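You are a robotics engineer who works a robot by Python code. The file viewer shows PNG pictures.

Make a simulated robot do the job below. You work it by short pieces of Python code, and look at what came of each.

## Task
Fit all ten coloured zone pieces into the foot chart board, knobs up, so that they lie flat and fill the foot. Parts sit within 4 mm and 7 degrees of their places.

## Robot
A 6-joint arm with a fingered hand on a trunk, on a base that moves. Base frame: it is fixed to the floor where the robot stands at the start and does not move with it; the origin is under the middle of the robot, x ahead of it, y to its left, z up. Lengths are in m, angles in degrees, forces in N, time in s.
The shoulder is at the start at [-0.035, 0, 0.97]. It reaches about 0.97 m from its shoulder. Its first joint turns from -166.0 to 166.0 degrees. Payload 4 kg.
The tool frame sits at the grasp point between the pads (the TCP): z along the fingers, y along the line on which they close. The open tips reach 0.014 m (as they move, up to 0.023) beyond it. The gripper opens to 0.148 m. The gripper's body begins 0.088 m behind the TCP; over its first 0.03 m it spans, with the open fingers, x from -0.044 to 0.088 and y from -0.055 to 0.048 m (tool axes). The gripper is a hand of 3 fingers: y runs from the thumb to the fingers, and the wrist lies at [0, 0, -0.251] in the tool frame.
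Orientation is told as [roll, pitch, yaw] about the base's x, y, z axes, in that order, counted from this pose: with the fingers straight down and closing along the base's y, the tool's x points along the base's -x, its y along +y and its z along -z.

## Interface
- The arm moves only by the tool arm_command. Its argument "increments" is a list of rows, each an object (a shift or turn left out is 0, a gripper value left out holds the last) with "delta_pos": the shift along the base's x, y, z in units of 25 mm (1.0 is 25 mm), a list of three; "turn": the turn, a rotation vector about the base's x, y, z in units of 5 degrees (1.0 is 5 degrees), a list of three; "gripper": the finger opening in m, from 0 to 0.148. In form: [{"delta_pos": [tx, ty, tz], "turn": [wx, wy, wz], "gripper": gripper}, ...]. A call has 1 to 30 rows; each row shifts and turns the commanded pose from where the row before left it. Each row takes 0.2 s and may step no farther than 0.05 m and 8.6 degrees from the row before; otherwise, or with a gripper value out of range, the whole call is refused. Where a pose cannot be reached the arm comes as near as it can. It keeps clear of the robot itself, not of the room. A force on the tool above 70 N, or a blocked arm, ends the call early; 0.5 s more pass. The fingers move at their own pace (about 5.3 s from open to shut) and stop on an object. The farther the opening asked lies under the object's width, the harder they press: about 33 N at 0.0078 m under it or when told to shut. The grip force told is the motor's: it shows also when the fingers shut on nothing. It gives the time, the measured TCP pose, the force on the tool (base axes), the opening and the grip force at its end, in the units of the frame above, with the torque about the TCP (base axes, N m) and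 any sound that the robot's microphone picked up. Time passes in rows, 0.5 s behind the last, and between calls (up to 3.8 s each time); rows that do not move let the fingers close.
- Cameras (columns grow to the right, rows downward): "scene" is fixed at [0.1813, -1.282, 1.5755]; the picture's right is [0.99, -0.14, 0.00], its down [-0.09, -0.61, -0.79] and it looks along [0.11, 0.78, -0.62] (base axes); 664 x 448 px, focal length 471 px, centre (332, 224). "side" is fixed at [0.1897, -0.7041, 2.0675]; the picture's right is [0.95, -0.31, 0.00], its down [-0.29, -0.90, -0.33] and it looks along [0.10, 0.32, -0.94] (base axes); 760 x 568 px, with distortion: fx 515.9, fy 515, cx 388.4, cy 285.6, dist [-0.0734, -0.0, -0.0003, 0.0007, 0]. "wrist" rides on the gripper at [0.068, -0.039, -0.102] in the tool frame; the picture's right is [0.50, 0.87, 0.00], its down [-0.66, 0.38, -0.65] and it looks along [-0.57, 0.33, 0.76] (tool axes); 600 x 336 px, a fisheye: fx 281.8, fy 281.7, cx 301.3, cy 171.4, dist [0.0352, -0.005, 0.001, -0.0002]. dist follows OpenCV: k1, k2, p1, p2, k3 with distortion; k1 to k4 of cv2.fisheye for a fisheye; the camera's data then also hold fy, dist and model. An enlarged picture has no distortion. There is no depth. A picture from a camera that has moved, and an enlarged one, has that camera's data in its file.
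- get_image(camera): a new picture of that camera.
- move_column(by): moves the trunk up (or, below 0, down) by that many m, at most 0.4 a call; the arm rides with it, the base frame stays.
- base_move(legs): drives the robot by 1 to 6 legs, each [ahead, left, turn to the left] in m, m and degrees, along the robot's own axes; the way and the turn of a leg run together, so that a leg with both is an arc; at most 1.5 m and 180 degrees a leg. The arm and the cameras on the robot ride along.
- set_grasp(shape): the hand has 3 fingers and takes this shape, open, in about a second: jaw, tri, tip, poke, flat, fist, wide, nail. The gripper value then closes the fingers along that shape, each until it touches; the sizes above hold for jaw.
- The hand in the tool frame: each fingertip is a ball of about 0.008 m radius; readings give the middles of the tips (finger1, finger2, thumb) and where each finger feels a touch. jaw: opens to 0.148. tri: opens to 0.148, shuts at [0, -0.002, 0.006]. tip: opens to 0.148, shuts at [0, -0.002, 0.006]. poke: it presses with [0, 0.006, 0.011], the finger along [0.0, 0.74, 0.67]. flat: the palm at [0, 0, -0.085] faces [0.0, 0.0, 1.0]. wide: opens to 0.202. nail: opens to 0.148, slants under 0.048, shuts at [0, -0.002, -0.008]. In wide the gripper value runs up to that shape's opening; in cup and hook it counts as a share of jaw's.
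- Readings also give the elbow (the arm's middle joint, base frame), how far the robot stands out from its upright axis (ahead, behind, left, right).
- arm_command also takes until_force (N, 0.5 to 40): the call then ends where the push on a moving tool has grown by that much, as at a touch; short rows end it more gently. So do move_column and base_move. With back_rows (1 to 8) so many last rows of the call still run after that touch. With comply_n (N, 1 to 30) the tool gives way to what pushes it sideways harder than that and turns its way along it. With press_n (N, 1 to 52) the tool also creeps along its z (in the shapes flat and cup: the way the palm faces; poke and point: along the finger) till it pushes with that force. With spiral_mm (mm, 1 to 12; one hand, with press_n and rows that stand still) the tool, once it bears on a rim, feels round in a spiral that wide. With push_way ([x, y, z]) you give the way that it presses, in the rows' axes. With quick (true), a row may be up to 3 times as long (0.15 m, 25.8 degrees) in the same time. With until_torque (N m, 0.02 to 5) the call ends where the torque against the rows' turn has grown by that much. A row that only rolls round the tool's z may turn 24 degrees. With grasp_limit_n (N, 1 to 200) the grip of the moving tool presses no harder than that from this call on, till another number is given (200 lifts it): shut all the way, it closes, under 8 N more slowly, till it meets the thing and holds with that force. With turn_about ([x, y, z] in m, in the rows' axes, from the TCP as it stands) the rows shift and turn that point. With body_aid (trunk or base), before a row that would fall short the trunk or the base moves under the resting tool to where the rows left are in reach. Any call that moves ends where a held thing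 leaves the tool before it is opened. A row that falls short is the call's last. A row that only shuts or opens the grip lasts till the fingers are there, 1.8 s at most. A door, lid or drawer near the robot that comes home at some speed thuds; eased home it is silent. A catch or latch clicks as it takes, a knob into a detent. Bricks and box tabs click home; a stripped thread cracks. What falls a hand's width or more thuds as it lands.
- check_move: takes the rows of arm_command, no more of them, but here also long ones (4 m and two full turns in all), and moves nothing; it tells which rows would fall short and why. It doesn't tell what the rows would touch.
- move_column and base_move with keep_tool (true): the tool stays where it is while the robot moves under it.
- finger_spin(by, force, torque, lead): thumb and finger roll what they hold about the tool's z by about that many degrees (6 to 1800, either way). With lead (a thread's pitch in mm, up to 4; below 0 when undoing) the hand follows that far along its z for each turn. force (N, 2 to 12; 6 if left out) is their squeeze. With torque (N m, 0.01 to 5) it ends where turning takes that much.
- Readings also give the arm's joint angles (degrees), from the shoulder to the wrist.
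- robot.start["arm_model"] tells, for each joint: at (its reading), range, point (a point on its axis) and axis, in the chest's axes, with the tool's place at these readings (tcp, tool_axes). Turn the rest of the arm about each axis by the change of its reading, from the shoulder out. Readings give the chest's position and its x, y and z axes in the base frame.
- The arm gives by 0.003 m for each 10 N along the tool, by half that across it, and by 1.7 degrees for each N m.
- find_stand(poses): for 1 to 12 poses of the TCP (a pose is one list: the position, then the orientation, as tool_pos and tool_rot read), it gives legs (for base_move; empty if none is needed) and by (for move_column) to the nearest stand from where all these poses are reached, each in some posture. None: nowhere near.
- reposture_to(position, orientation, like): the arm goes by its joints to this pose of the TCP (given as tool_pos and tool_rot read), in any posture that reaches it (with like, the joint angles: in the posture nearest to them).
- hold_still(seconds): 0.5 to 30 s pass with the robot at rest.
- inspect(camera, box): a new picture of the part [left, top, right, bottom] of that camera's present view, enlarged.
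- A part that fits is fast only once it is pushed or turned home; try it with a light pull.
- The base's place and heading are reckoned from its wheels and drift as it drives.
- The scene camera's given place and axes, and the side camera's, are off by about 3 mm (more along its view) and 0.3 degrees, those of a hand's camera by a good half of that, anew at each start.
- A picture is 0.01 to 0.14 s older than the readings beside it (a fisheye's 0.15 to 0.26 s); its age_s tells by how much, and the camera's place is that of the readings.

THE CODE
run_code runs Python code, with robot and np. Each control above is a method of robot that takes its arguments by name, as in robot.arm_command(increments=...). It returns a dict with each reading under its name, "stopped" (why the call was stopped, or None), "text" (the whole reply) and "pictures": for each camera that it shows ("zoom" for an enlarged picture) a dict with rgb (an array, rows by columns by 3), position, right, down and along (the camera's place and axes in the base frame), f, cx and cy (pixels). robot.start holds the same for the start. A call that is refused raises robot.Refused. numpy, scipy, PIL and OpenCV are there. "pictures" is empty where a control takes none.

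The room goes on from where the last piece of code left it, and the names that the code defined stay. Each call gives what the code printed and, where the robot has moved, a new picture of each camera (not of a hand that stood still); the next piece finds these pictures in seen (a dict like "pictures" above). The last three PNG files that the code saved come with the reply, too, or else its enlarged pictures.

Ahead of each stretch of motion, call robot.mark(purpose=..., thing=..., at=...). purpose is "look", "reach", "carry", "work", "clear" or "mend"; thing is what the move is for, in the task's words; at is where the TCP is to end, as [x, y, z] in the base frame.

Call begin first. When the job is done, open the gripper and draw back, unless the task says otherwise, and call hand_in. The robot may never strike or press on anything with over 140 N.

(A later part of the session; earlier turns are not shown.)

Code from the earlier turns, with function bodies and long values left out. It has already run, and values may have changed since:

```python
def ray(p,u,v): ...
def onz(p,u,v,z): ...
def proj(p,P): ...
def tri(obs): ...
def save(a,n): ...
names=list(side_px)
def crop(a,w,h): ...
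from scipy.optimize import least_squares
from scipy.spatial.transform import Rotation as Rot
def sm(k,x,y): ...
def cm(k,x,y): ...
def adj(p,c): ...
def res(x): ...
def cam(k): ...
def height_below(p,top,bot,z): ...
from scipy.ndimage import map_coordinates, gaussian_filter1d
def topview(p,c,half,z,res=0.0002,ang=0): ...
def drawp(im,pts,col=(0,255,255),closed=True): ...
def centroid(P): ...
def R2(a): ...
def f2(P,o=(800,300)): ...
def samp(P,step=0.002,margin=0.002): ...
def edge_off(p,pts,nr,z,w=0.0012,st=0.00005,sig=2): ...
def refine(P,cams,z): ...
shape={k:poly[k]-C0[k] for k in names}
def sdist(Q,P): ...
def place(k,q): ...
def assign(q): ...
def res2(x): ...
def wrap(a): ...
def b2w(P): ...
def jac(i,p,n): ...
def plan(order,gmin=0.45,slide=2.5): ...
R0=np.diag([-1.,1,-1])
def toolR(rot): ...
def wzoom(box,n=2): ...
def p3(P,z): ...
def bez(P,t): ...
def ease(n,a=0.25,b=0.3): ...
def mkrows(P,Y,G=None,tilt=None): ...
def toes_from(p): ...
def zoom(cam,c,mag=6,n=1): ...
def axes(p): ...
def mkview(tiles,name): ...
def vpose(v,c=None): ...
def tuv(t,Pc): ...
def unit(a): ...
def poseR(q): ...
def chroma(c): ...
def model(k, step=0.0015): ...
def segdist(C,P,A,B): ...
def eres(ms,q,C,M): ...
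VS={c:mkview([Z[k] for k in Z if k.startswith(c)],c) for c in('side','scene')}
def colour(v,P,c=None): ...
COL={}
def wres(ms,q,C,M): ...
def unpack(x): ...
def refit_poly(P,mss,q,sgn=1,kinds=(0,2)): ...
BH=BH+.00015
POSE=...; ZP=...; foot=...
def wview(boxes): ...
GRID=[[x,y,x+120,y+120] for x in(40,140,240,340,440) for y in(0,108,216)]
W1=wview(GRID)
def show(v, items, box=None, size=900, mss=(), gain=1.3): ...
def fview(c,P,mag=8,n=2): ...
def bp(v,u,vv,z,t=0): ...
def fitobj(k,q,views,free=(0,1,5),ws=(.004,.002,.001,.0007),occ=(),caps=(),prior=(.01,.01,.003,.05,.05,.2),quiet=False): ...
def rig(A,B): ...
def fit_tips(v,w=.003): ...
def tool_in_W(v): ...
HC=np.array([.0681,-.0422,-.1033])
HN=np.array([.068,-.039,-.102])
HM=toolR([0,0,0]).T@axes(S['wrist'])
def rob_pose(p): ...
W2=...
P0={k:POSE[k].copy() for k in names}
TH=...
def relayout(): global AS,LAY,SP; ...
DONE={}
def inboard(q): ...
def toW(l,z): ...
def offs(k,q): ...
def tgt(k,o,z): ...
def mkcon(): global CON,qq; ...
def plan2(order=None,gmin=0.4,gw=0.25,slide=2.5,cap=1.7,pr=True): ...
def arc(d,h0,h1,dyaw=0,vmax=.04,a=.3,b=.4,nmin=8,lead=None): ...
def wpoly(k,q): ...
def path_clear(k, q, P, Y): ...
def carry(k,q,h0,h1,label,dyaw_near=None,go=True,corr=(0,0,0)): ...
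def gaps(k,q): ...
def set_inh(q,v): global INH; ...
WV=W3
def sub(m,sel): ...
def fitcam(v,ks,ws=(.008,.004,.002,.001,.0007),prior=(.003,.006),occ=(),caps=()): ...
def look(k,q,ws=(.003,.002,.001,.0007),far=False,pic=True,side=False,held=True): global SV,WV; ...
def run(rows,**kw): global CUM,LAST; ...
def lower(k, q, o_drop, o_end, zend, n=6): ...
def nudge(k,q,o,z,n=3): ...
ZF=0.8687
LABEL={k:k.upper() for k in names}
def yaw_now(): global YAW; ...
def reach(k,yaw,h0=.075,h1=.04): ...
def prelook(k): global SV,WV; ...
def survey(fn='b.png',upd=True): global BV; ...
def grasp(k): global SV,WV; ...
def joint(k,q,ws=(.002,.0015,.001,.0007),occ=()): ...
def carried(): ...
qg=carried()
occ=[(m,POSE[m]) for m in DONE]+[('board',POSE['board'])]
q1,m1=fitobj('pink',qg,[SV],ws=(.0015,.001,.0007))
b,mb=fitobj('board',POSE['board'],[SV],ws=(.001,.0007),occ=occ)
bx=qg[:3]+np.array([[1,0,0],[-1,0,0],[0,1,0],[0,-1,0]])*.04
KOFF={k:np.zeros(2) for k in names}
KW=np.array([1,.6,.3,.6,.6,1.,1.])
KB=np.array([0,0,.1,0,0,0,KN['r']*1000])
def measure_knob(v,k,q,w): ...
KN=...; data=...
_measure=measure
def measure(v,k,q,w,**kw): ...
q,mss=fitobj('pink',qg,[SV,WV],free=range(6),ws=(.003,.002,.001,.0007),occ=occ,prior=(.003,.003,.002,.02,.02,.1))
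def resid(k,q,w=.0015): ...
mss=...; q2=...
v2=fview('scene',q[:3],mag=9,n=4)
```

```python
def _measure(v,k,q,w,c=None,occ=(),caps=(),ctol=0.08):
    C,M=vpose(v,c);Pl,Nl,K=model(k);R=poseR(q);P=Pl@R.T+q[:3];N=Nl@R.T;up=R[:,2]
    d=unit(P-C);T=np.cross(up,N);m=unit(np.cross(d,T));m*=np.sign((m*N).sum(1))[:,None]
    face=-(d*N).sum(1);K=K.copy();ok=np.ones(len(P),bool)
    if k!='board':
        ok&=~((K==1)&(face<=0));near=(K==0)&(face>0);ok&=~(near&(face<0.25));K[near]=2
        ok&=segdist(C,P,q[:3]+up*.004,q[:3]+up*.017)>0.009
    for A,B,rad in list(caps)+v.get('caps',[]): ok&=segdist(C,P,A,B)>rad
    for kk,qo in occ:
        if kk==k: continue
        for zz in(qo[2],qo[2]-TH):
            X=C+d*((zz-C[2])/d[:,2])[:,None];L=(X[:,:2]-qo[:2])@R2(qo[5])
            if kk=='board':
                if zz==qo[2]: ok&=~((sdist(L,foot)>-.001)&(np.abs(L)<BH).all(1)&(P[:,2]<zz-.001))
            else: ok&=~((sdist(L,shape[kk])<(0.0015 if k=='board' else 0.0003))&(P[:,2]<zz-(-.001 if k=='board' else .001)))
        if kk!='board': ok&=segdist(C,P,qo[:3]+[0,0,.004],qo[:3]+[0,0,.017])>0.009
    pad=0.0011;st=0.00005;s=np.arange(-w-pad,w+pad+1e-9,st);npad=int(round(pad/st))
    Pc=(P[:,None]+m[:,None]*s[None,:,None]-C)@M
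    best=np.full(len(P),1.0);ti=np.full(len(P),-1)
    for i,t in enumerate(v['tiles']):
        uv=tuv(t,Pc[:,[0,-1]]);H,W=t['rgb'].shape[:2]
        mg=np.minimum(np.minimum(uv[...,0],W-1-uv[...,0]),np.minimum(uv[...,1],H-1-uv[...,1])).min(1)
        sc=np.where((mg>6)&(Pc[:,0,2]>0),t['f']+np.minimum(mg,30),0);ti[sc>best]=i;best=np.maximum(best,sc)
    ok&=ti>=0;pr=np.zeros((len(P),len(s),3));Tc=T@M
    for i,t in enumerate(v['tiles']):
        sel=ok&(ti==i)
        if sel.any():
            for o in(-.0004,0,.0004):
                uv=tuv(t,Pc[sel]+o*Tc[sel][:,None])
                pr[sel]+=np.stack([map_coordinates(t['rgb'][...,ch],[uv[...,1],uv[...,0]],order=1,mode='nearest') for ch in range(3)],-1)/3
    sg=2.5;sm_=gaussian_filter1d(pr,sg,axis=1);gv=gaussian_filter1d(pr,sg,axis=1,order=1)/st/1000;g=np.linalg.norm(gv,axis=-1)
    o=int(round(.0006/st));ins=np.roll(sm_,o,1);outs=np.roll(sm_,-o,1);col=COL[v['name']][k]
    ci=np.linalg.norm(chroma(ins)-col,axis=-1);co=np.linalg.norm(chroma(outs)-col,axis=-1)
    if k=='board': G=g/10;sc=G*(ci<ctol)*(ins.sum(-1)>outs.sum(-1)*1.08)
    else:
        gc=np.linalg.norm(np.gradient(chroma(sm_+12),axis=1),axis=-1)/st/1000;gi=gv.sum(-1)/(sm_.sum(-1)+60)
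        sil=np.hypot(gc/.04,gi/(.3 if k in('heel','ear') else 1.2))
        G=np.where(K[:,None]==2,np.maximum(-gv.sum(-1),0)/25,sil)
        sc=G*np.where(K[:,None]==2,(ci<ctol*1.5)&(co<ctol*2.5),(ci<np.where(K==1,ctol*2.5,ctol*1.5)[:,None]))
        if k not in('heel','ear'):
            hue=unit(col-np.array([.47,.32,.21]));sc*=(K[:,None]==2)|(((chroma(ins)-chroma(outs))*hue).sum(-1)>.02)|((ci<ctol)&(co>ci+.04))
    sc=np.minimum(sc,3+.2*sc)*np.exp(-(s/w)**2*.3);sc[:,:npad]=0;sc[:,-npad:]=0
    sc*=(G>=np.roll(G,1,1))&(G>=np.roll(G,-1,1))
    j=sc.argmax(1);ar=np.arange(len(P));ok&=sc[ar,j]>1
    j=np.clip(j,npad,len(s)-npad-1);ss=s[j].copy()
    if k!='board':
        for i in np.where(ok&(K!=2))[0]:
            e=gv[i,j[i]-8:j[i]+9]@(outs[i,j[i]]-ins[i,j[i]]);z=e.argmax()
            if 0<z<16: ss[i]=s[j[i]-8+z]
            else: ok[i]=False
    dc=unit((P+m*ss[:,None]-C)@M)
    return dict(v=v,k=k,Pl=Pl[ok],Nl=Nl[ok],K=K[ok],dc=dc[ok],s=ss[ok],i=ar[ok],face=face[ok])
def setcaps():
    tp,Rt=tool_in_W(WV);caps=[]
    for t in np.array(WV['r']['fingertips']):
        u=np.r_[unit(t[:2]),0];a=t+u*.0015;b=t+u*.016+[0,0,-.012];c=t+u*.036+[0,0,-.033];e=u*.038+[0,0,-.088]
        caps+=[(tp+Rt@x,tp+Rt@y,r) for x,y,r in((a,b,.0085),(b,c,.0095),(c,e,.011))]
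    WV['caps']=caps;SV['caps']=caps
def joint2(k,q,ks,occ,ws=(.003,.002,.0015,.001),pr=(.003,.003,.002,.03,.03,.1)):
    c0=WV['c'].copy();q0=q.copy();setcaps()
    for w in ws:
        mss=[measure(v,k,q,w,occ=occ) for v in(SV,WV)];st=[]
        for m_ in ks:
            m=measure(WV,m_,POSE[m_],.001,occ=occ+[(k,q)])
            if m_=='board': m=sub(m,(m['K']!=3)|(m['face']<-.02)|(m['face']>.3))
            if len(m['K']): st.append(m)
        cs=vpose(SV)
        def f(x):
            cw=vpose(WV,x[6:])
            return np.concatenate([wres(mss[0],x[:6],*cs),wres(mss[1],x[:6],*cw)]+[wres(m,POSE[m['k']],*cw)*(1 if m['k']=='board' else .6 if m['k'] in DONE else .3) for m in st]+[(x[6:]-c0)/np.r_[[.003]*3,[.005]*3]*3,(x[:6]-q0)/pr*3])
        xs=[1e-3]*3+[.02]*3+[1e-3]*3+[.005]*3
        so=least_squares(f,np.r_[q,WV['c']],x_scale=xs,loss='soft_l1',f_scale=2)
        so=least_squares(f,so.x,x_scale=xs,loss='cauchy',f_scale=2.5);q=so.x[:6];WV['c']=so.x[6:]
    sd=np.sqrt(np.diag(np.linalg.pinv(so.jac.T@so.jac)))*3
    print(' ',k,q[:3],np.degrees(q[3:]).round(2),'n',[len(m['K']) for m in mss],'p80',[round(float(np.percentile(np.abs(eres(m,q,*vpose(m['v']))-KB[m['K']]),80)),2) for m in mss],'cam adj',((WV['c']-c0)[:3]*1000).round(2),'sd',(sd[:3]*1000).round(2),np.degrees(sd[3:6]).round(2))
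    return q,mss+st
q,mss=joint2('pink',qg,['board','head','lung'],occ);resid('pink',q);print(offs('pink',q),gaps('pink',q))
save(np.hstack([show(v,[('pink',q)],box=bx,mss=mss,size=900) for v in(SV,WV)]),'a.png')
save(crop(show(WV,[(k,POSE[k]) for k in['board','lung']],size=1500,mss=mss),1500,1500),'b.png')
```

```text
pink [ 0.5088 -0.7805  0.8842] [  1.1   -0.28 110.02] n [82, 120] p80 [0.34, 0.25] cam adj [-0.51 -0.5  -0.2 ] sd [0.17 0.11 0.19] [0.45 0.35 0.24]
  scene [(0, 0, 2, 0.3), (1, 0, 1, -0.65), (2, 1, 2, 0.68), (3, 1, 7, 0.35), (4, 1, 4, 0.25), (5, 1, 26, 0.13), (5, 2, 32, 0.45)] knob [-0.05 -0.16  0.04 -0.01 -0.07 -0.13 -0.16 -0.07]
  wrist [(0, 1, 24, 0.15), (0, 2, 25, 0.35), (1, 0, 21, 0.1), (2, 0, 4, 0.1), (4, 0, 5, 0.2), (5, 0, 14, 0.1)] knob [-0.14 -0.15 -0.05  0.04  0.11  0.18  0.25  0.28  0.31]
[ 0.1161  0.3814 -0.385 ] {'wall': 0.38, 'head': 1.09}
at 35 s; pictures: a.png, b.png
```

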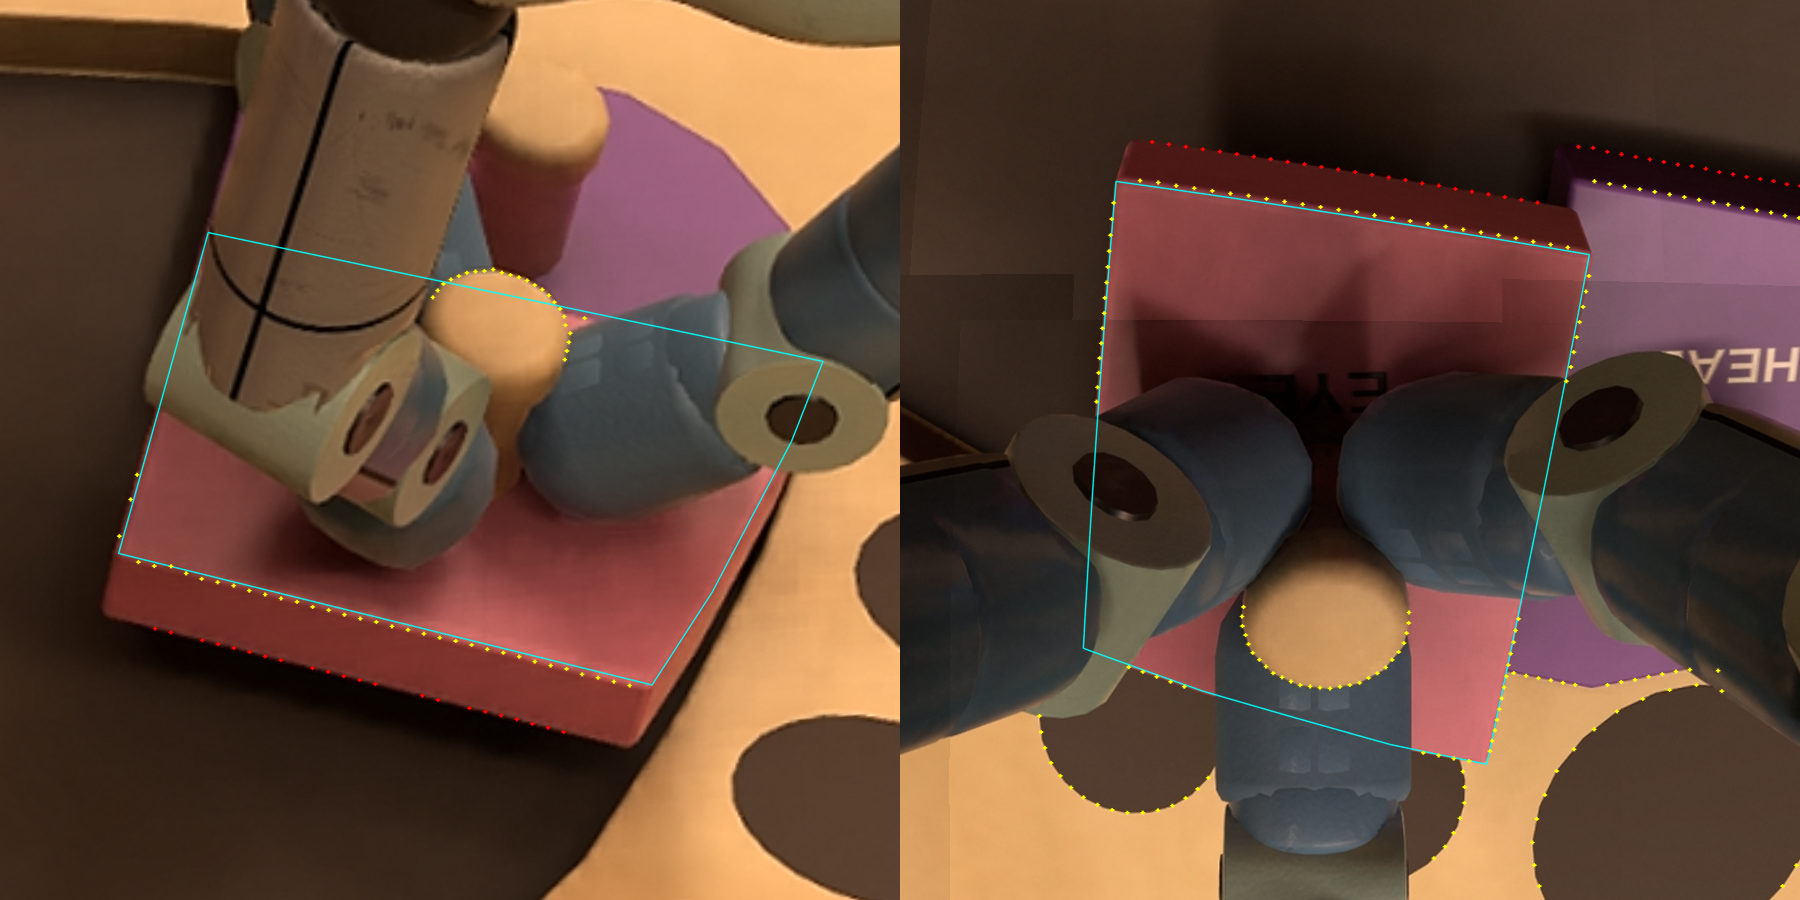

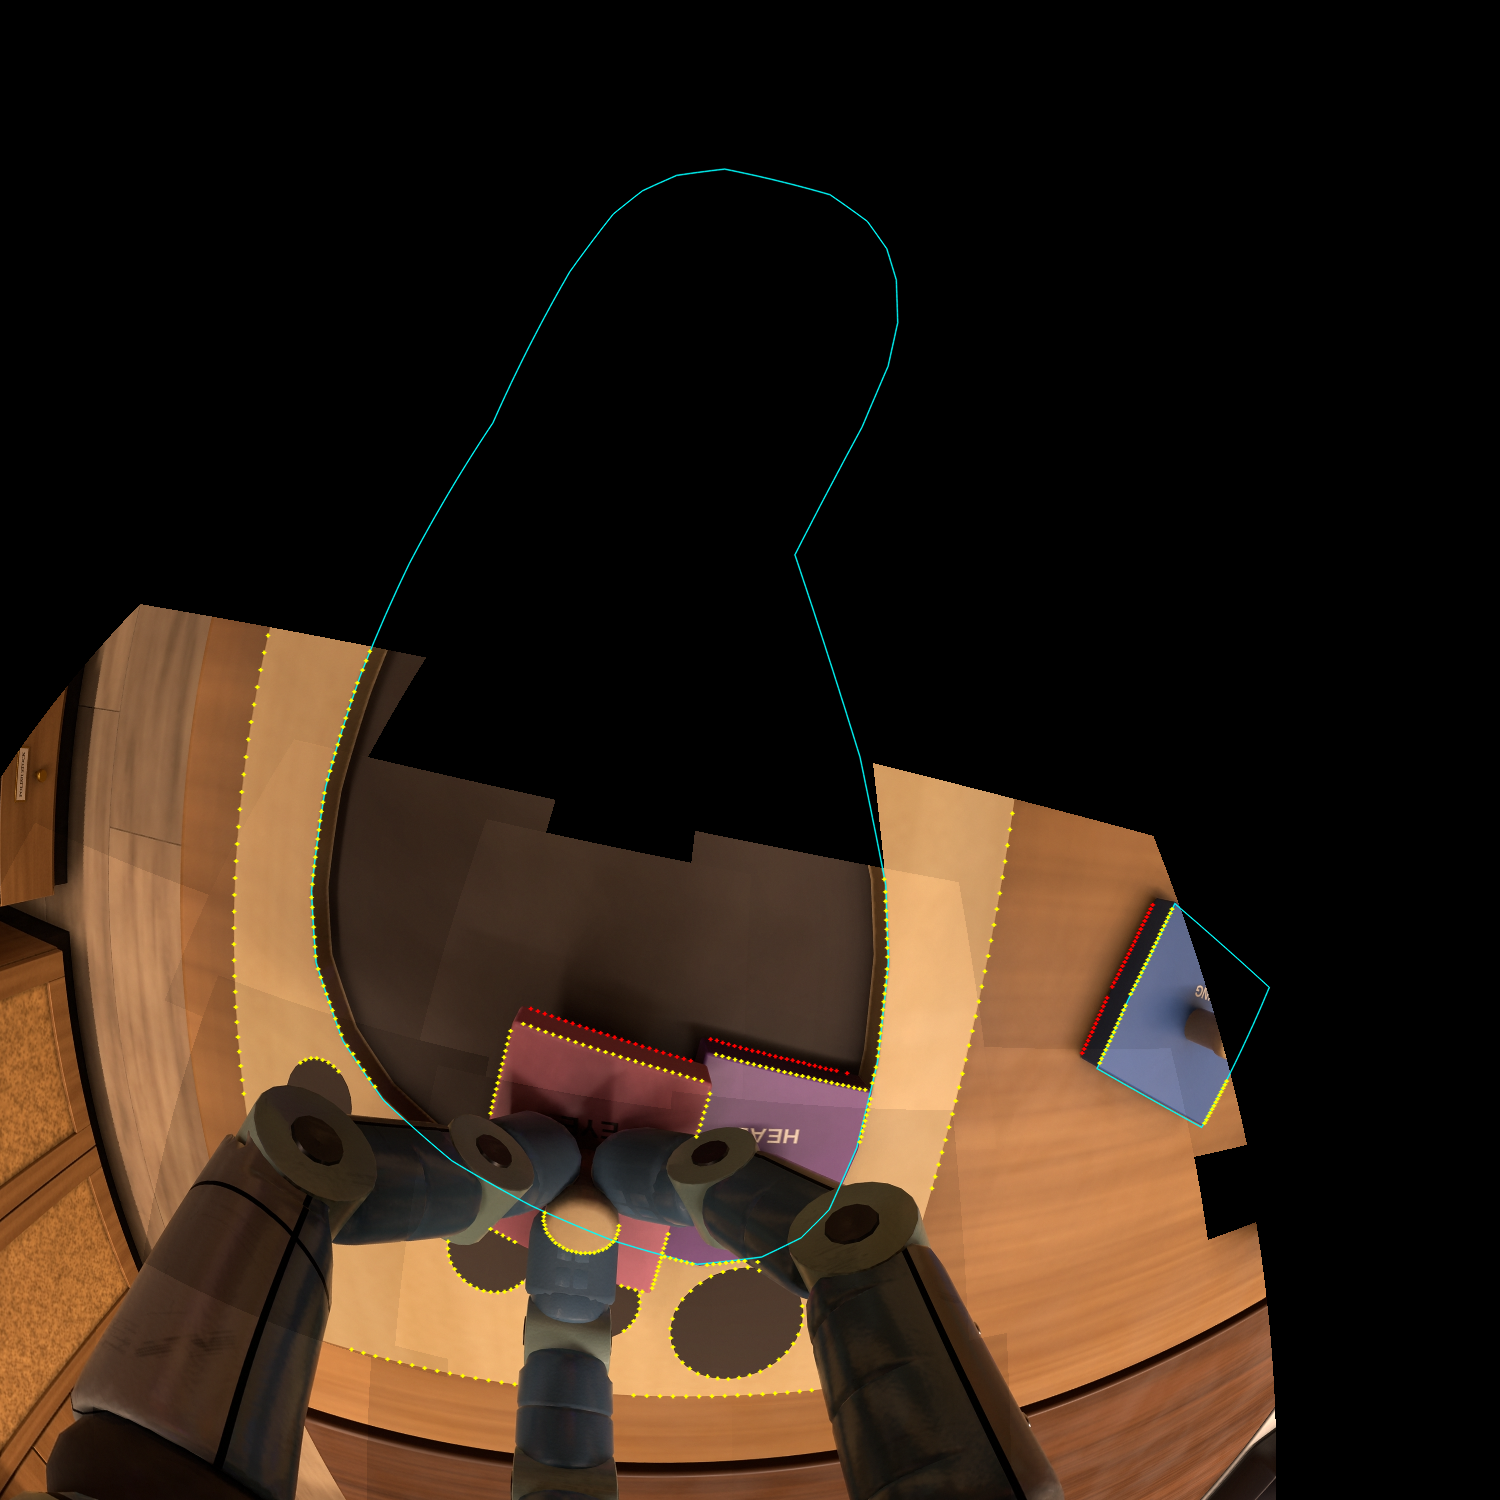

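```python
KB[2]=.25
def look(k,q,far=False,held=True,fn='a.png'):
    global WV,SV,occ
    occ=[(m,POSE[m]) for m in DONE]+[('board',POSE['board'])]
    c=np.r_[WV['c'][:3],0,0,0]
    WV=wview(GRID)
    if far: c=np.r_[np.array([.0065,-.0012,.0005])+WV['M0']@HM.T@(HC-HN),0,0,0]
    WV['c']=c
    ks=['board']+[m for m in names if m!=k and m not in DONE and np.linalg.norm(POSE[m][:2]-q[:2])<.3]
    m1=fitcam(WV,ks,ws=(.006,.004,.002,.001) if far else (.004,.002,.001),occ=occ+[(k,q)])
    qe=q.copy();q=carried() if held else q.copy();qp=q.copy()
    SV=fview('scene',q[:3],mag=7,n=3)
    q,mss=joint2(k,q,ks+list(DONE),occ);tp,Rt=tool_in_W(WV)
    print('  vs carried guess',((q-qp)[:3]*1000).round(2),np.degrees(q-qp)[3:].round(2),'| vs aim',((q-qe)[:3]*1000).round(2),round(wrap(np.degrees(q-qe)[5]),2),'| tool',Rot.from_matrix(Rt@R0).as_euler('xyz',degrees=True).round(2))
    print('  OFFSET',offs(k,q).round(2),'over floor',round((q[2]-ZF)*1000,2),'gaps',gaps(k,q))
    if held: set_inh(q,WV)
    bx=q[:3]+np.array([[1,0,0],[-1,0,0],[0,1,0],[0,-1,0]])*.052
    save(np.hstack([show(v,[(k,q),('board',POSE['board'])],box=bx,mss=mss,size=750) for v in(SV,WV)]),fn)
    return q
Q=q;set_inh(Q,WV)
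rows,T=lower('pink',Q,[-1.1,0,0],[0,.5,0],ZF+.0025)
run(rows,until_force=8);Q=look('pink',T)
```

```text
in hand [-1.32  1.27 16.75]
t: 36.3 | tool_pos: [0.5017, -0.7791, 0.8872] | tool_rot: [0.1, 0.3, -53.3] | wrist_force: [-0.6, 0.1, 1.7] | moment: [0.0, -0.04, 0.03] | gripper_width: 0.0093 | grasp_force: 11.0 | touch: [[0.0042, 0.0031, 0.0059], [-0.0062, 0.0044, 0.0059], [0.0009, -0.0045, 0.0058]] | joint angles: [54.2, 37.8, 0.0, 62.5, 10.2, 73.1, -92.9] | chest position: [0.0704, -0.2904, 0.9755]
cam wrist [ 3.26 -2.54  2.5 ] [0.07 0.09 0.2 ] n 352 mad 0.035
  pink [ 0.5091 -0.7802  0.8715] [  1.37  -0.26 110.44] n [79, 121] p80 [0.2, 0.15] cam adj [-0.28 -0.27 -0.14] sd [0.17 0.1  0.19] [0.42 0.33 0.23]
  vs carried guess [-0.16 -0.11 -0.08] [-0.06  0.    0.04] | vs aim [0.39 0.16 0.3 ] 0.03 | tool [  0.04   0.37 -53.15]
  OFFSET [0.31 0.79 0.03] over floor 2.8 gaps {'wall': 0.48, 'head': 0.59}
in hand [-1.35  1.18 16.75]
at 36 s; pictures: scene, wrist, side, a.png
```

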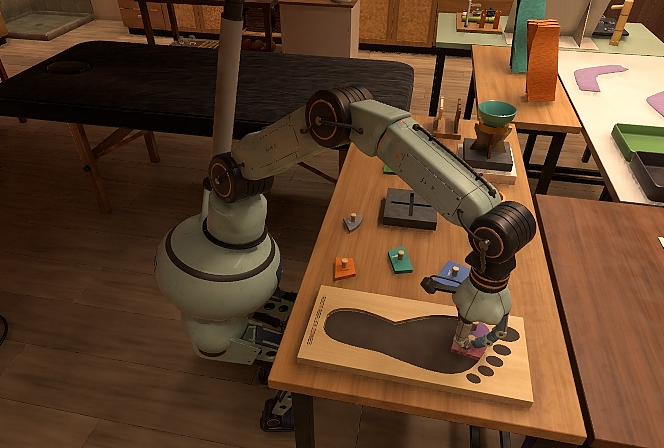

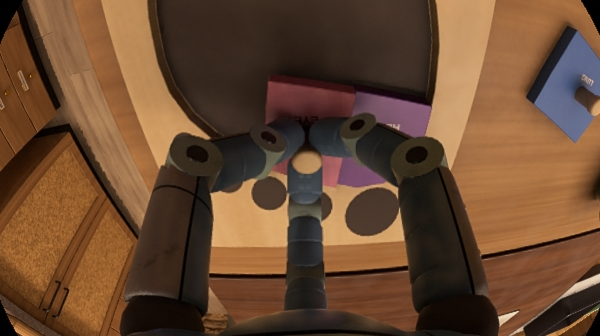

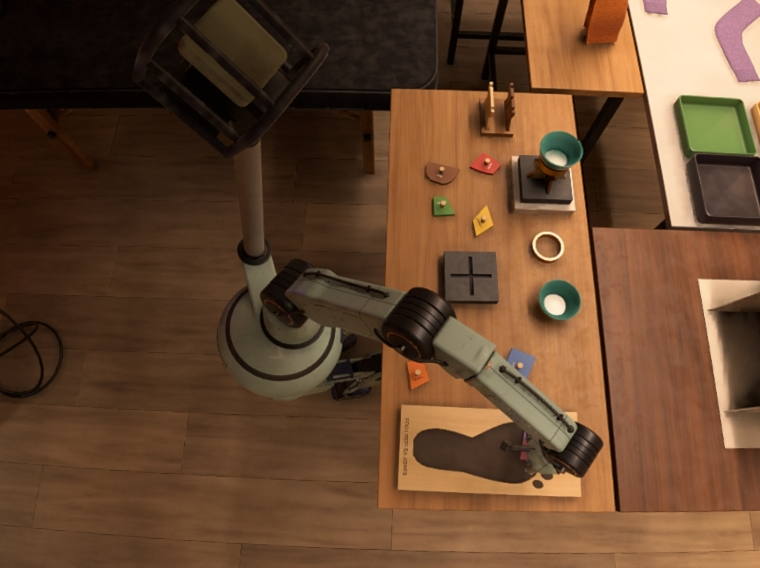

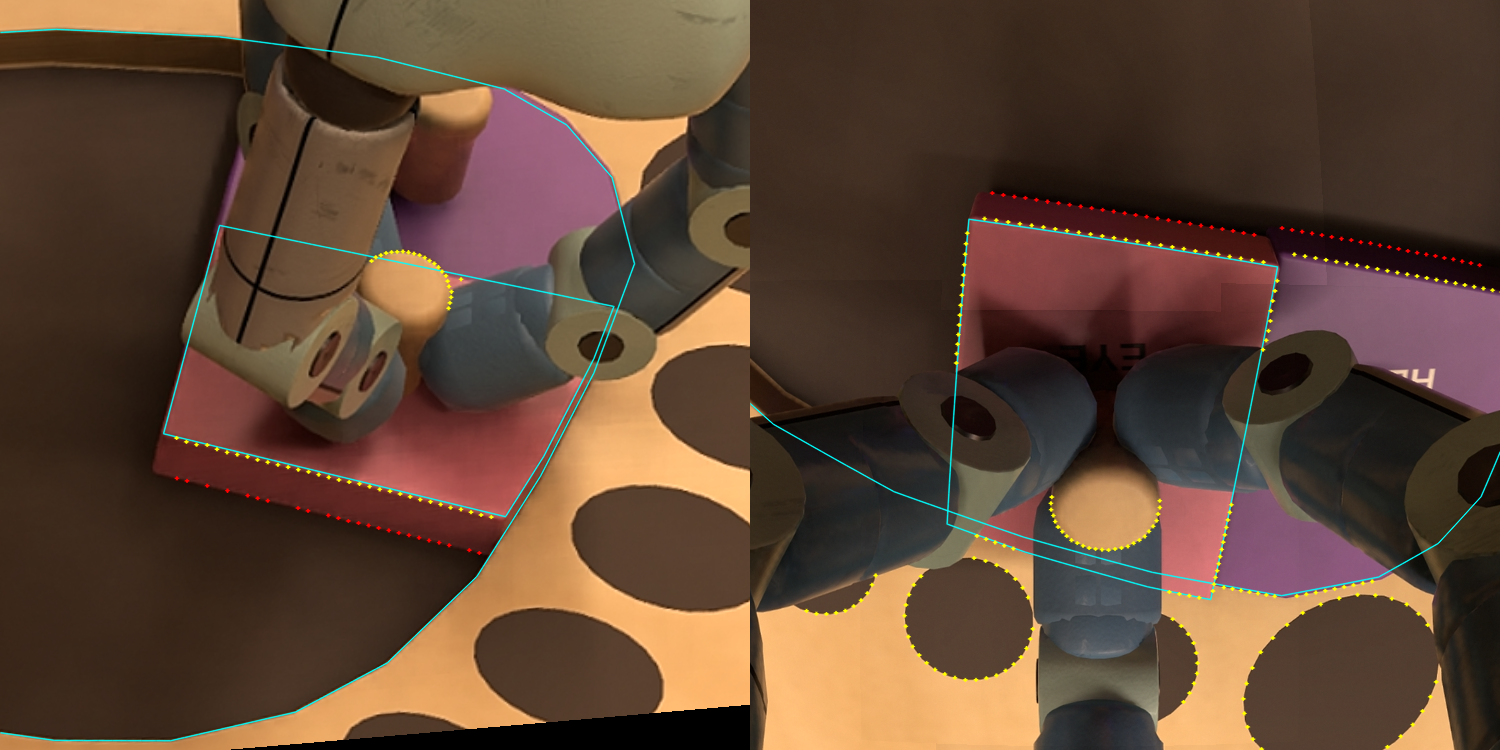

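```python
def seat(k,q,o):
    rows,T=nudge(k,q,o,ZF-.0003);r=run(rows)
    if np.linalg.norm(r['wrist_force'])>9: print('FORCE');return look(k,T),False
    robot.mark(purpose='clear',thing=LABEL[k]+' zone piece',at=[float(a) for a in np.array(r['tool_pos'])+[0,0,.03]])
    run([dict(gripper=.022)]);T[2]=ZF;T[3:5]=0;q=look(k,T,held=False,fn='c.png')
    ok=abs(q[2]-ZF)<.0007 and np.abs(np.degrees(q[3:5])).max()<1.3 and np.abs(offs(k,q)-o).max()<1
    if ok: DONE[k]=1;POSE[k]=q.copy();POSE[k][2:5]=ZF,0,0
    return q,ok
Q,ok=seat('pink',Q,[.5,.85,0])
if ok and reach('ear',-28): prelook('ear');survey()
```

```text
t: 37.4 | tool_pos: [0.5004, -0.7781, 0.8878] | tool_rot: [0.0, 0.1, -53.4] | wrist_force: [-0.5, 0.4, 3.3] | moment: [-0.01, 0.04, -0.03] | gripper_width: 0.0094 | grasp_force: 15.6 | touch: [[0.0046, 0.0028, 0.005], [-0.006, 0.0036, 0.0048], [0.001, -0.0058, 0.0066]] | joint angles: [54.1, 37.8, 0.0, 62.9, 10.2, 72.6, -92.9] | chest position: [0.0702, -0.2902, 0.9755]
t: 38.8 | tool_pos: [0.5017, -0.7783, 0.8831] | tool_rot: [0.1, 0.2, -53.4] | wrist_force: [0.3, -0.1, 0.3] | mean force: [-0.3, -0.32, 3.33] | moment: [-0.01, 0.0, 0.01] | gripper_width: 0.0212 | grasp_force: 0.1 | touch: [[0.0032, 0.0016, 0.0018], [-0.0066, 0.0012, 0.0022], [0.0004, -0.0074, 0.0029]] | joint angles: [54.1, 37.9, 0.0, 63.0, 10.2, 72.5, -92.9] | chest position: [0.0706, -0.2905, 0.9755]
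cam wrist [ 3.36 -3.82  3.11] [-0.08  0.06  0.09] n 350 mad 0.037
  pink [ 0.5092 -0.7803  0.8678] [   0.59   -1.34 -249.38] n [85, 117] p80 [0.56, 0.39] cam adj [-0.72 -0.18 -0.18] sd [0.19 0.11 0.22] [0.58 0.41 0.25]
  vs carried guess [-0.11 -0.13 -0.93] [ 0.59 -1.34  0.21] | vs aim [-0.11 -0.13 -0.93] 0.21 | tool [  0.05   0.22 -53.12]
  OFFSET [0.45 0.69 0.21] over floor -0.93 gaps {'wall': 0.3, 'head': 0.56}
at 39 s; pictures: scene, wrist, side, c.png
```

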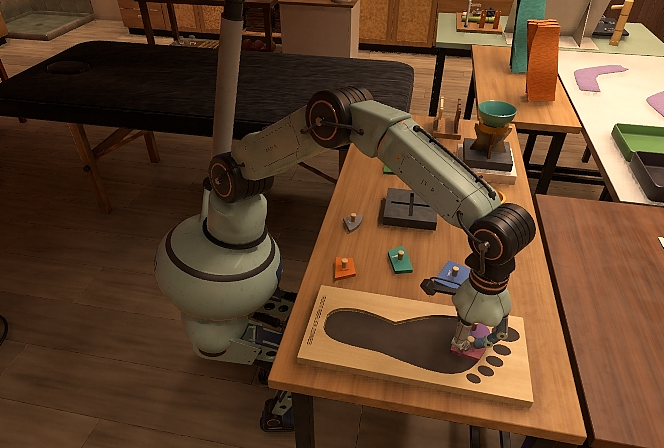

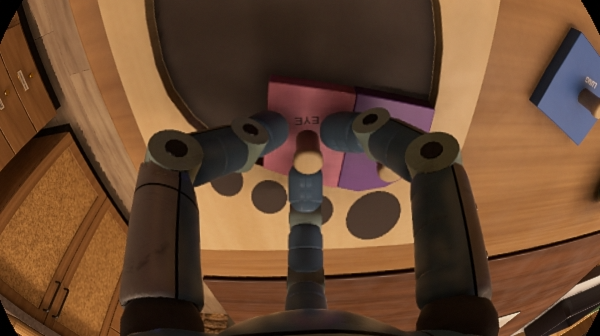

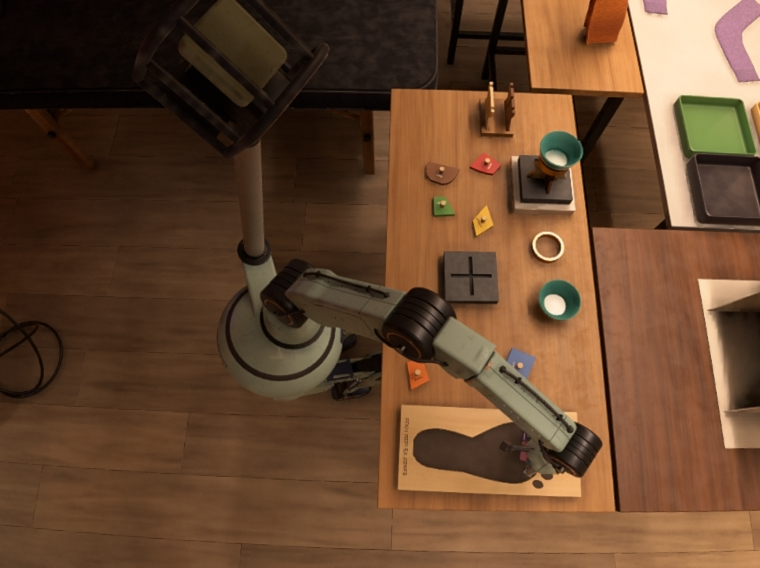

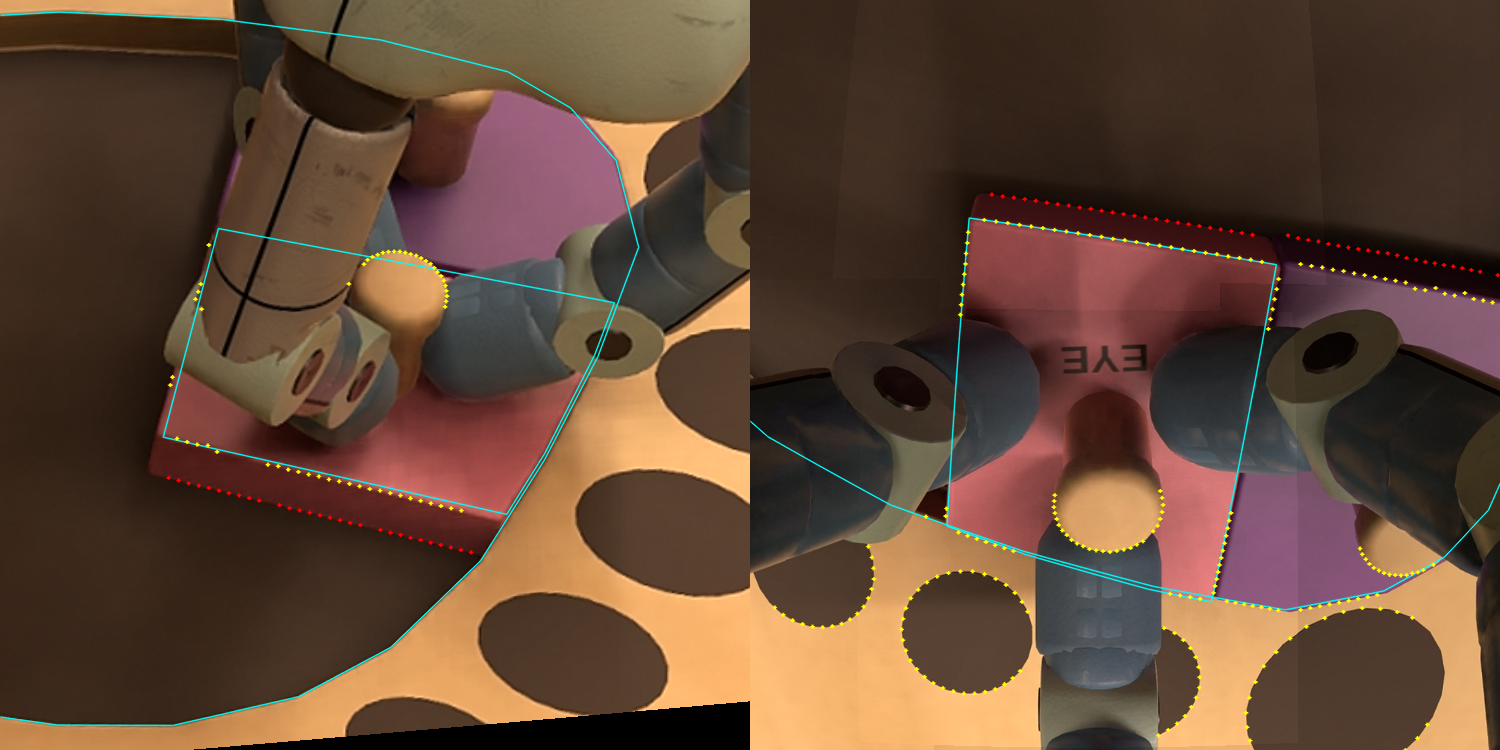

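```python
q=Q.copy();q[2:5]=ZF,0,0
for v in(SV,WV): print(offs('pink',fitobj('pink',q,[v],ws=(.002,.001),occ=occ)[0]))
resid('pink',q)
SAVE=dict(pink=(SV,WV))
DONE['pink']=1;POSE['pink']=q
if reach('ear',-28): prelook('ear');survey()
```

```text
pink [ 0.508  -0.7813  0.8687] [   0.      0.   -250.22] n [58] mad [0.05] sd [0.15 0.14 0.  ] [0.   0.   0.69]
[-0.354  -0.6145 -0.626 ]
pink [ 0.509  -0.78    0.8687] [   0.      0.   -249.59] n [93] mad [0.04] sd [0.12 0.1  0.  ] [0.   0.   0.29]
[ 0.1216  0.8646 -0.0008]
  scene [(0, 0, 8, 0.45), (5, 1, 29, 1.0), (5, 2, 7, 1.45)] knob [-0.57 -0.21 -0.81 -0.83 -1.16 -1.2  -1.1  -0.85]
  wrist [(0, 1, 25, 0.4), (0, 2, 25, 0.6), (1, 0, 17, 0.1), (2, 0, 5, -0.15), (4, 0, 7, -0.35), (5, 0, 11, -0.05)] knob [ 0.02 -0.19 -0.26 -0.24 -0.23 -0.17 -0.09 -0.04  0.06  0.26]
ear [ 0.3676 -0.3694  0.857 ] [0.   0.   0.08] n [103, 7] mad [0.06, 0.56] sd [0.11 0.13 0.  ] [0.   0.   0.36]
  shift since start [ 0.11 -0.09]
reach [-0.1396  0.4107  0.0199] 25.1 19 first rows [[-0.0, 0.0, 3.0], [-0.0, 0.0, 11.0], [-1.0, 2.0, 24.0], [-4.0, 12.0, 41.0], [-13.0, 37.0, 54.0]]
NOT RUN would fall short: row 15, 16, 17 (row 15: the arm would meet the robot's body; short by 0.02 m and 1.0 degrees; another posture of the arm reaches the last pose; with body_aid the robot looks for a place from which the rows are in reach)
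fingertips at the last pose, as now bent (base frame): [[0.356, -0.36, 0.902], [0.374, -0.369, 0.902], [0.356, -0.379, 0.901]]
at 39 s; pictures: scene, wrist, side, 354_zoom.png, 355_zoom.png
```

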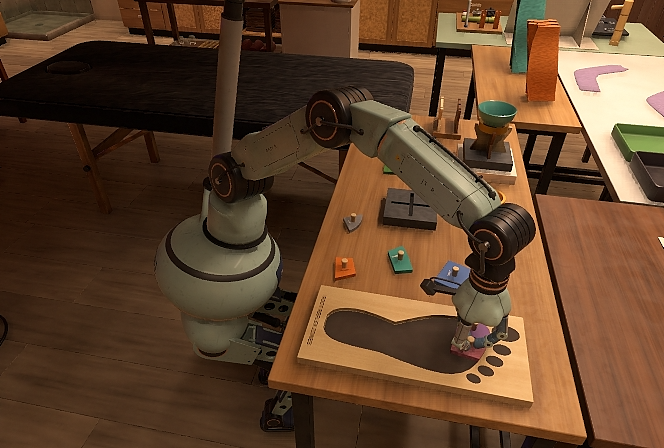

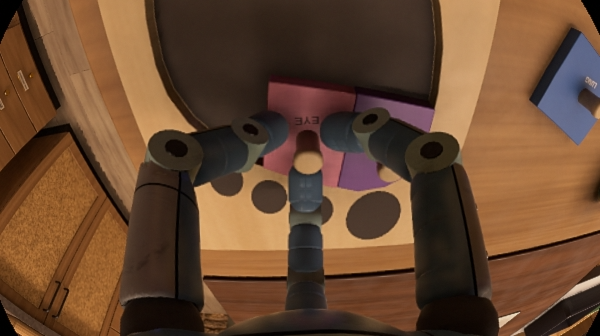

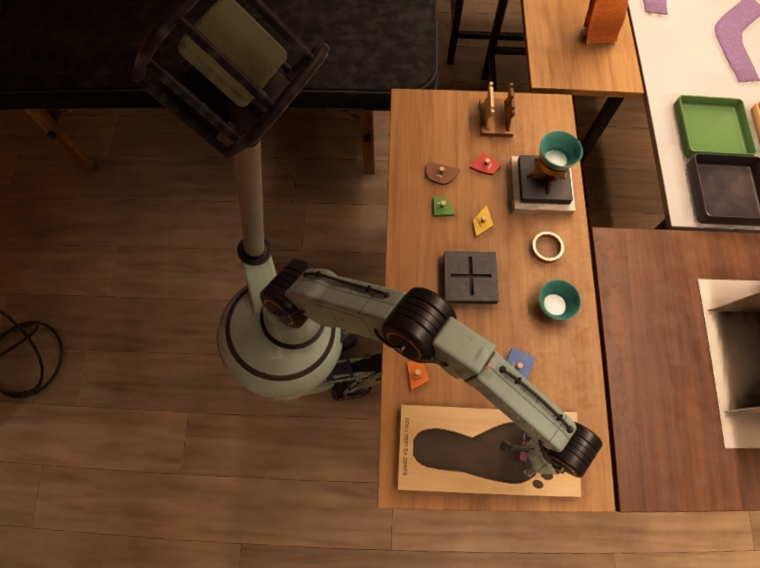

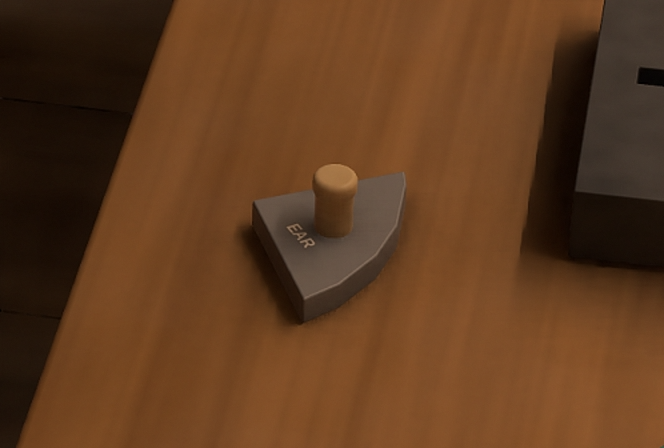

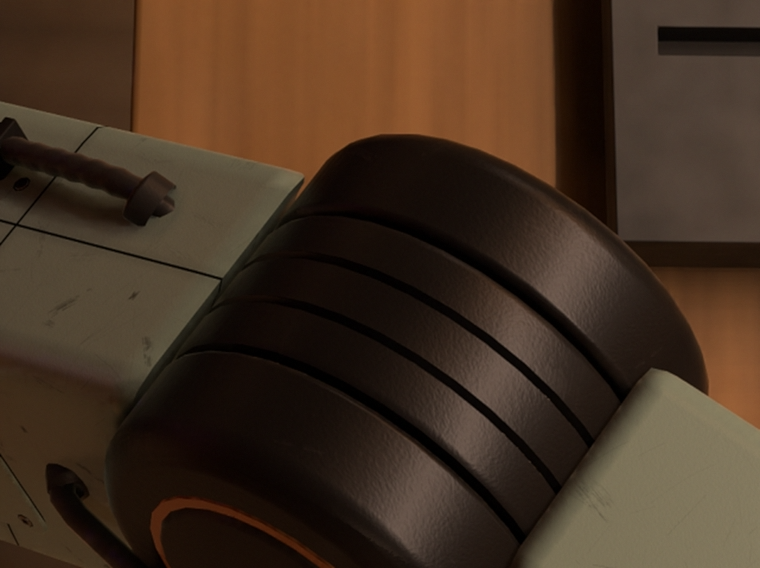

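```python
tp,y=yaw_now()
def chk(wps):
    P=np.array([np.r_[tp]]+[w[:3] for w in wps]);Y=[y]+[w[3] for w in wps]
    return robot.check_move(increments=mkrows(P,Y))['text'].split('\n')[0][:150]
e=POSE['ear'][:2]
for yaw in(-28,-70,-150):
    for z in(.875,.905,.915,.925,.94):
        print(yaw,z,chk([np.r_[tp+[0,0,.05],y],np.r_[e+[.06,-.06],z,yaw],np.r_[e,z,yaw]]))
```

```text
-28 0.875 every row is in reach
-28 0.905 every row is in reach
-28 0.915 every row is in reach
-28 0.925 would fall short: row 3 (row 3: the arm would meet the robot's body; short by 0.021 m and 0.0 degrees; another posture of the arm reaches the last pos
-28 0.94 would fall short: row 3 (row 3: the arm would meet the robot's body; short by 0.034 m and 0.0 degrees; another posture of the arm reaches the last pos
-70 0.875 every row is in reach
-70 0.905 every row is in reach
-70 0.915 every row is in reach
-70 0.925 would fall short: row 3 (row 3: the arm would meet the robot's body; short by 0.021 m and 0.0 degrees; another posture of the arm reaches the last pos
-70 0.94 would fall short: row 3 (row 3: the arm would meet the robot's body; short by 0.034 m and 0.0 degrees; another posture of the arm reaches the last pos
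-150 0.875 every row is in reach
-150 0.905 every row is in reach
-150 0.915 every row is in reach
-150 0.925 every row is in reach
-150 0.94 would fall short: row 3 (row 3: the arm would meet the robot's body; short by 0.036 m and 0.0 degrees; another posture of the arm reaches the last pos
at 39 s; pictures: scene, wrist, side
```

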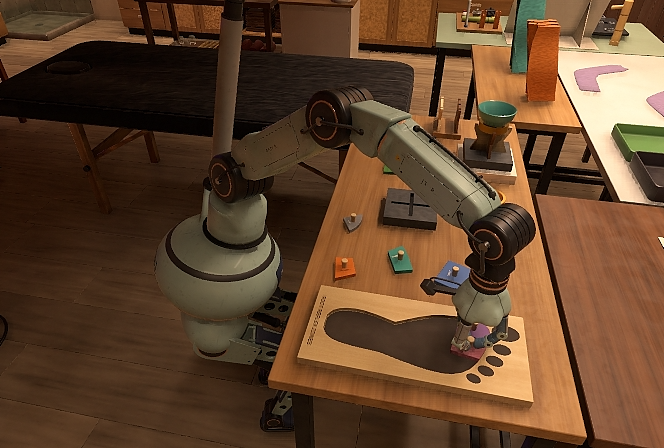

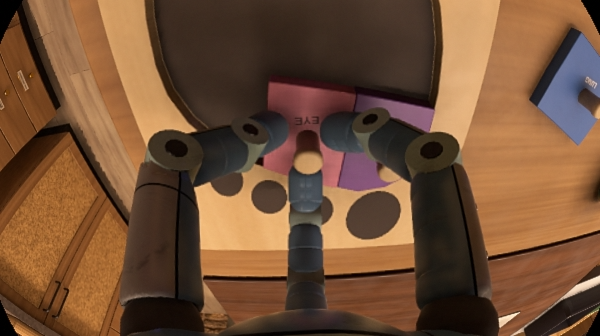

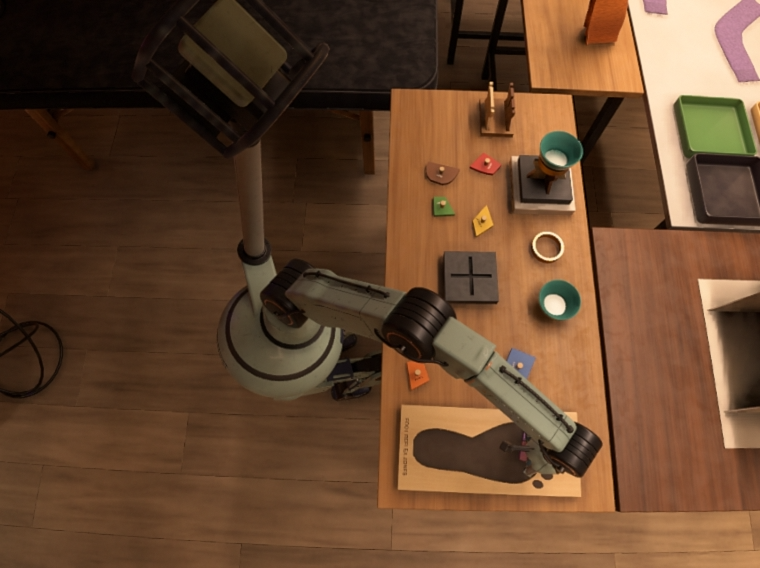

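```python
if reach('ear',-28,h0=.065,h1=.006): prelook('ear');survey()
```

```text
ear [ 0.3676 -0.3694  0.857 ] [0.  0.  0.1] n [102, 7] mad [0.06, 0.36] sd [0.11 0.13 0.  ] [0.   0.   0.35]
  shift since start [ 0.1  -0.08]
reach [-0.1396  0.4107  0.0199] 25.1 18 first rows [[-0.0, 0.0, 3.0], [-0.0, 0.0, 11.0], [-1.0, 4.0, 25.0], [-7.0, 20.0, 39.0], [-17.0, 49.0, 47.0]]
NOT RUN would fall short: row 16, 17 (row 16: the arm would meet the robot's body; short by 0.013 m and 1.0 degrees; another posture of the arm reaches the last pose; with body_aid the robot looks for a place from which the rows are in reach)
fingertips at the last pose, as now bent (base frame): [[0.356, -0.36, 0.902], [0.374, -0.369, 0.902], [0.356, -0.379, 0.901]]
at 39 s; pictures: scene, wrist, side, 374_zoom.png, 375_zoom.png
```

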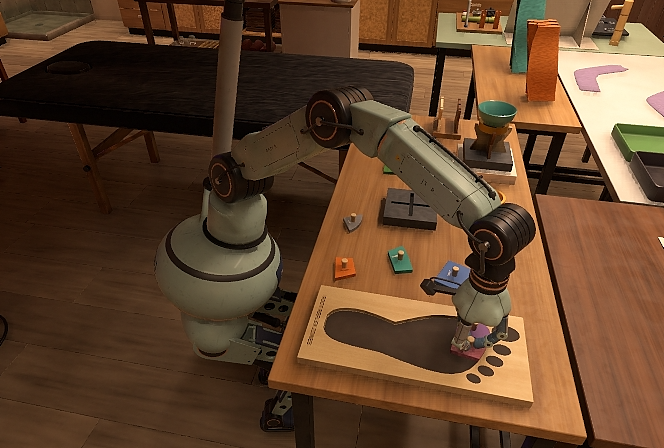

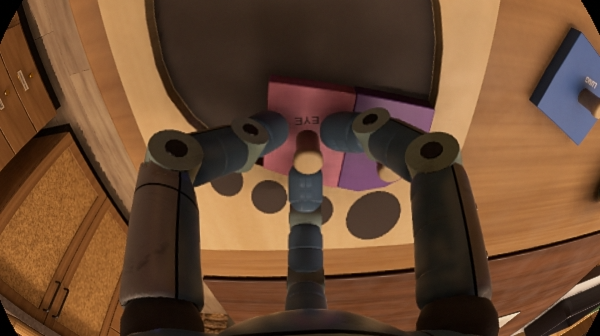

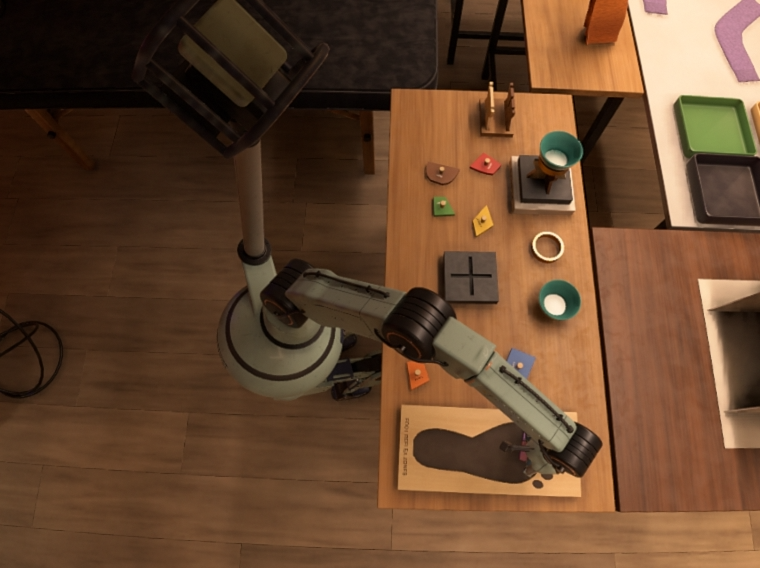

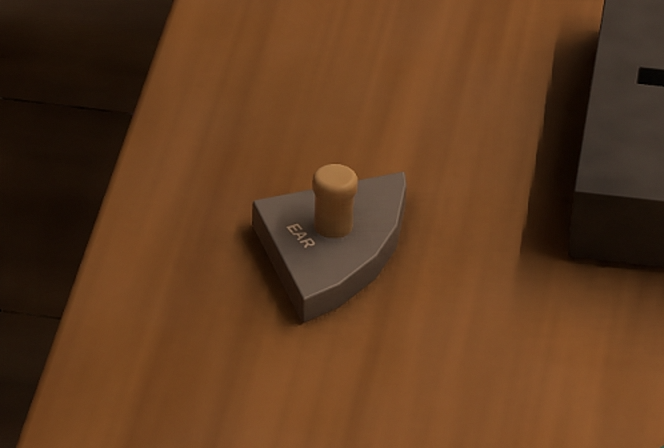

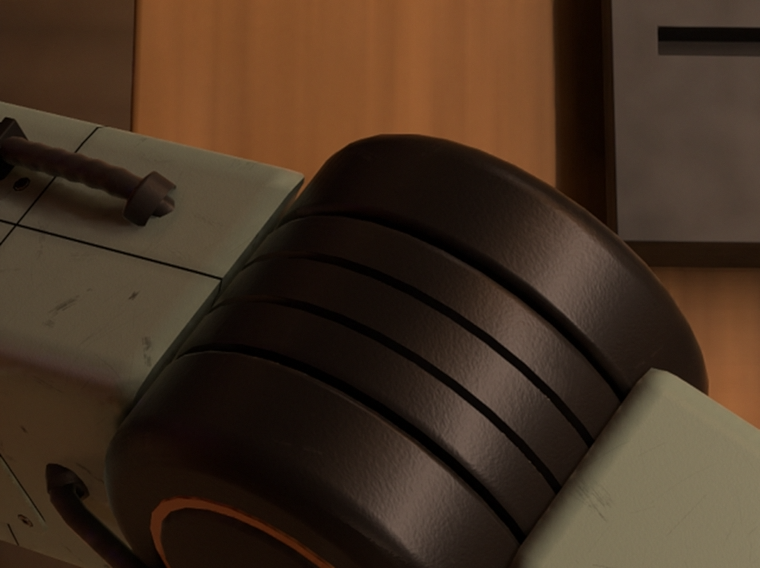

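```python
u=unit(e-np.array([.106,-.291]))
for yaw in(-28,-150):
  for z in(.875,.89,.90,.91,.93):
    rr=np.linspace(.03,-.024,28)
    print(yaw,z,chk([np.r_[tp+[0,0,.05],y],np.r_[e+[.08,-.06],z,yaw]]+[np.r_[e+u*a,z,yaw] for a in rr]))
print(dict(zip(range(3,31),rr.round(3))))
save(np.zeros((8,8,3)),'a.png')
```

```text
-28 0.875 every row is in reach
-28 0.89 every row is in reach
-28 0.9 every row is in reach
-28 0.91 every row is in reach
-28 0.93 every row is in reach
-150 0.875 every row is in reach
-150 0.89 every row is in reach
-150 0.9 every row is in reach
-150 0.91 every row is in reach
-150 0.93 every row is in reach
{3: np.float64(0.03), 4: np.float64(0.028), 5: np.float64(0.026), 6: np.float64(0.024), 7: np.float64(0.022), 8: np.float64(0.02), 9: np.float64(0.018), 10: np.float64(0.016), 11: np.float64(0.014), 12: np.float64(0.012), 13: np.float64(0.01), 14: np.float64(0.008), 15: np.float64(0.006), 16: np.float64(0.004), 17: np.float64(0.002), 18: np.float64(0.0), 19: np.float64(-0.002), 20: np.float64(-0.004), 21: np.float64(-0.006), 22: np.float64(-0.008), 23: np.float64(-0.01), 24: np.float64(-0.012), 25: np.float64(-0.014), 26: np.float64(-0.016), 27: np.float64(-0.018), 28: np.float64(-0.02), 29: np.float64(-0.022), 30: np.float64(-0.024)}
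at 39 s; pictures: scene, wrist, side, a.png
```

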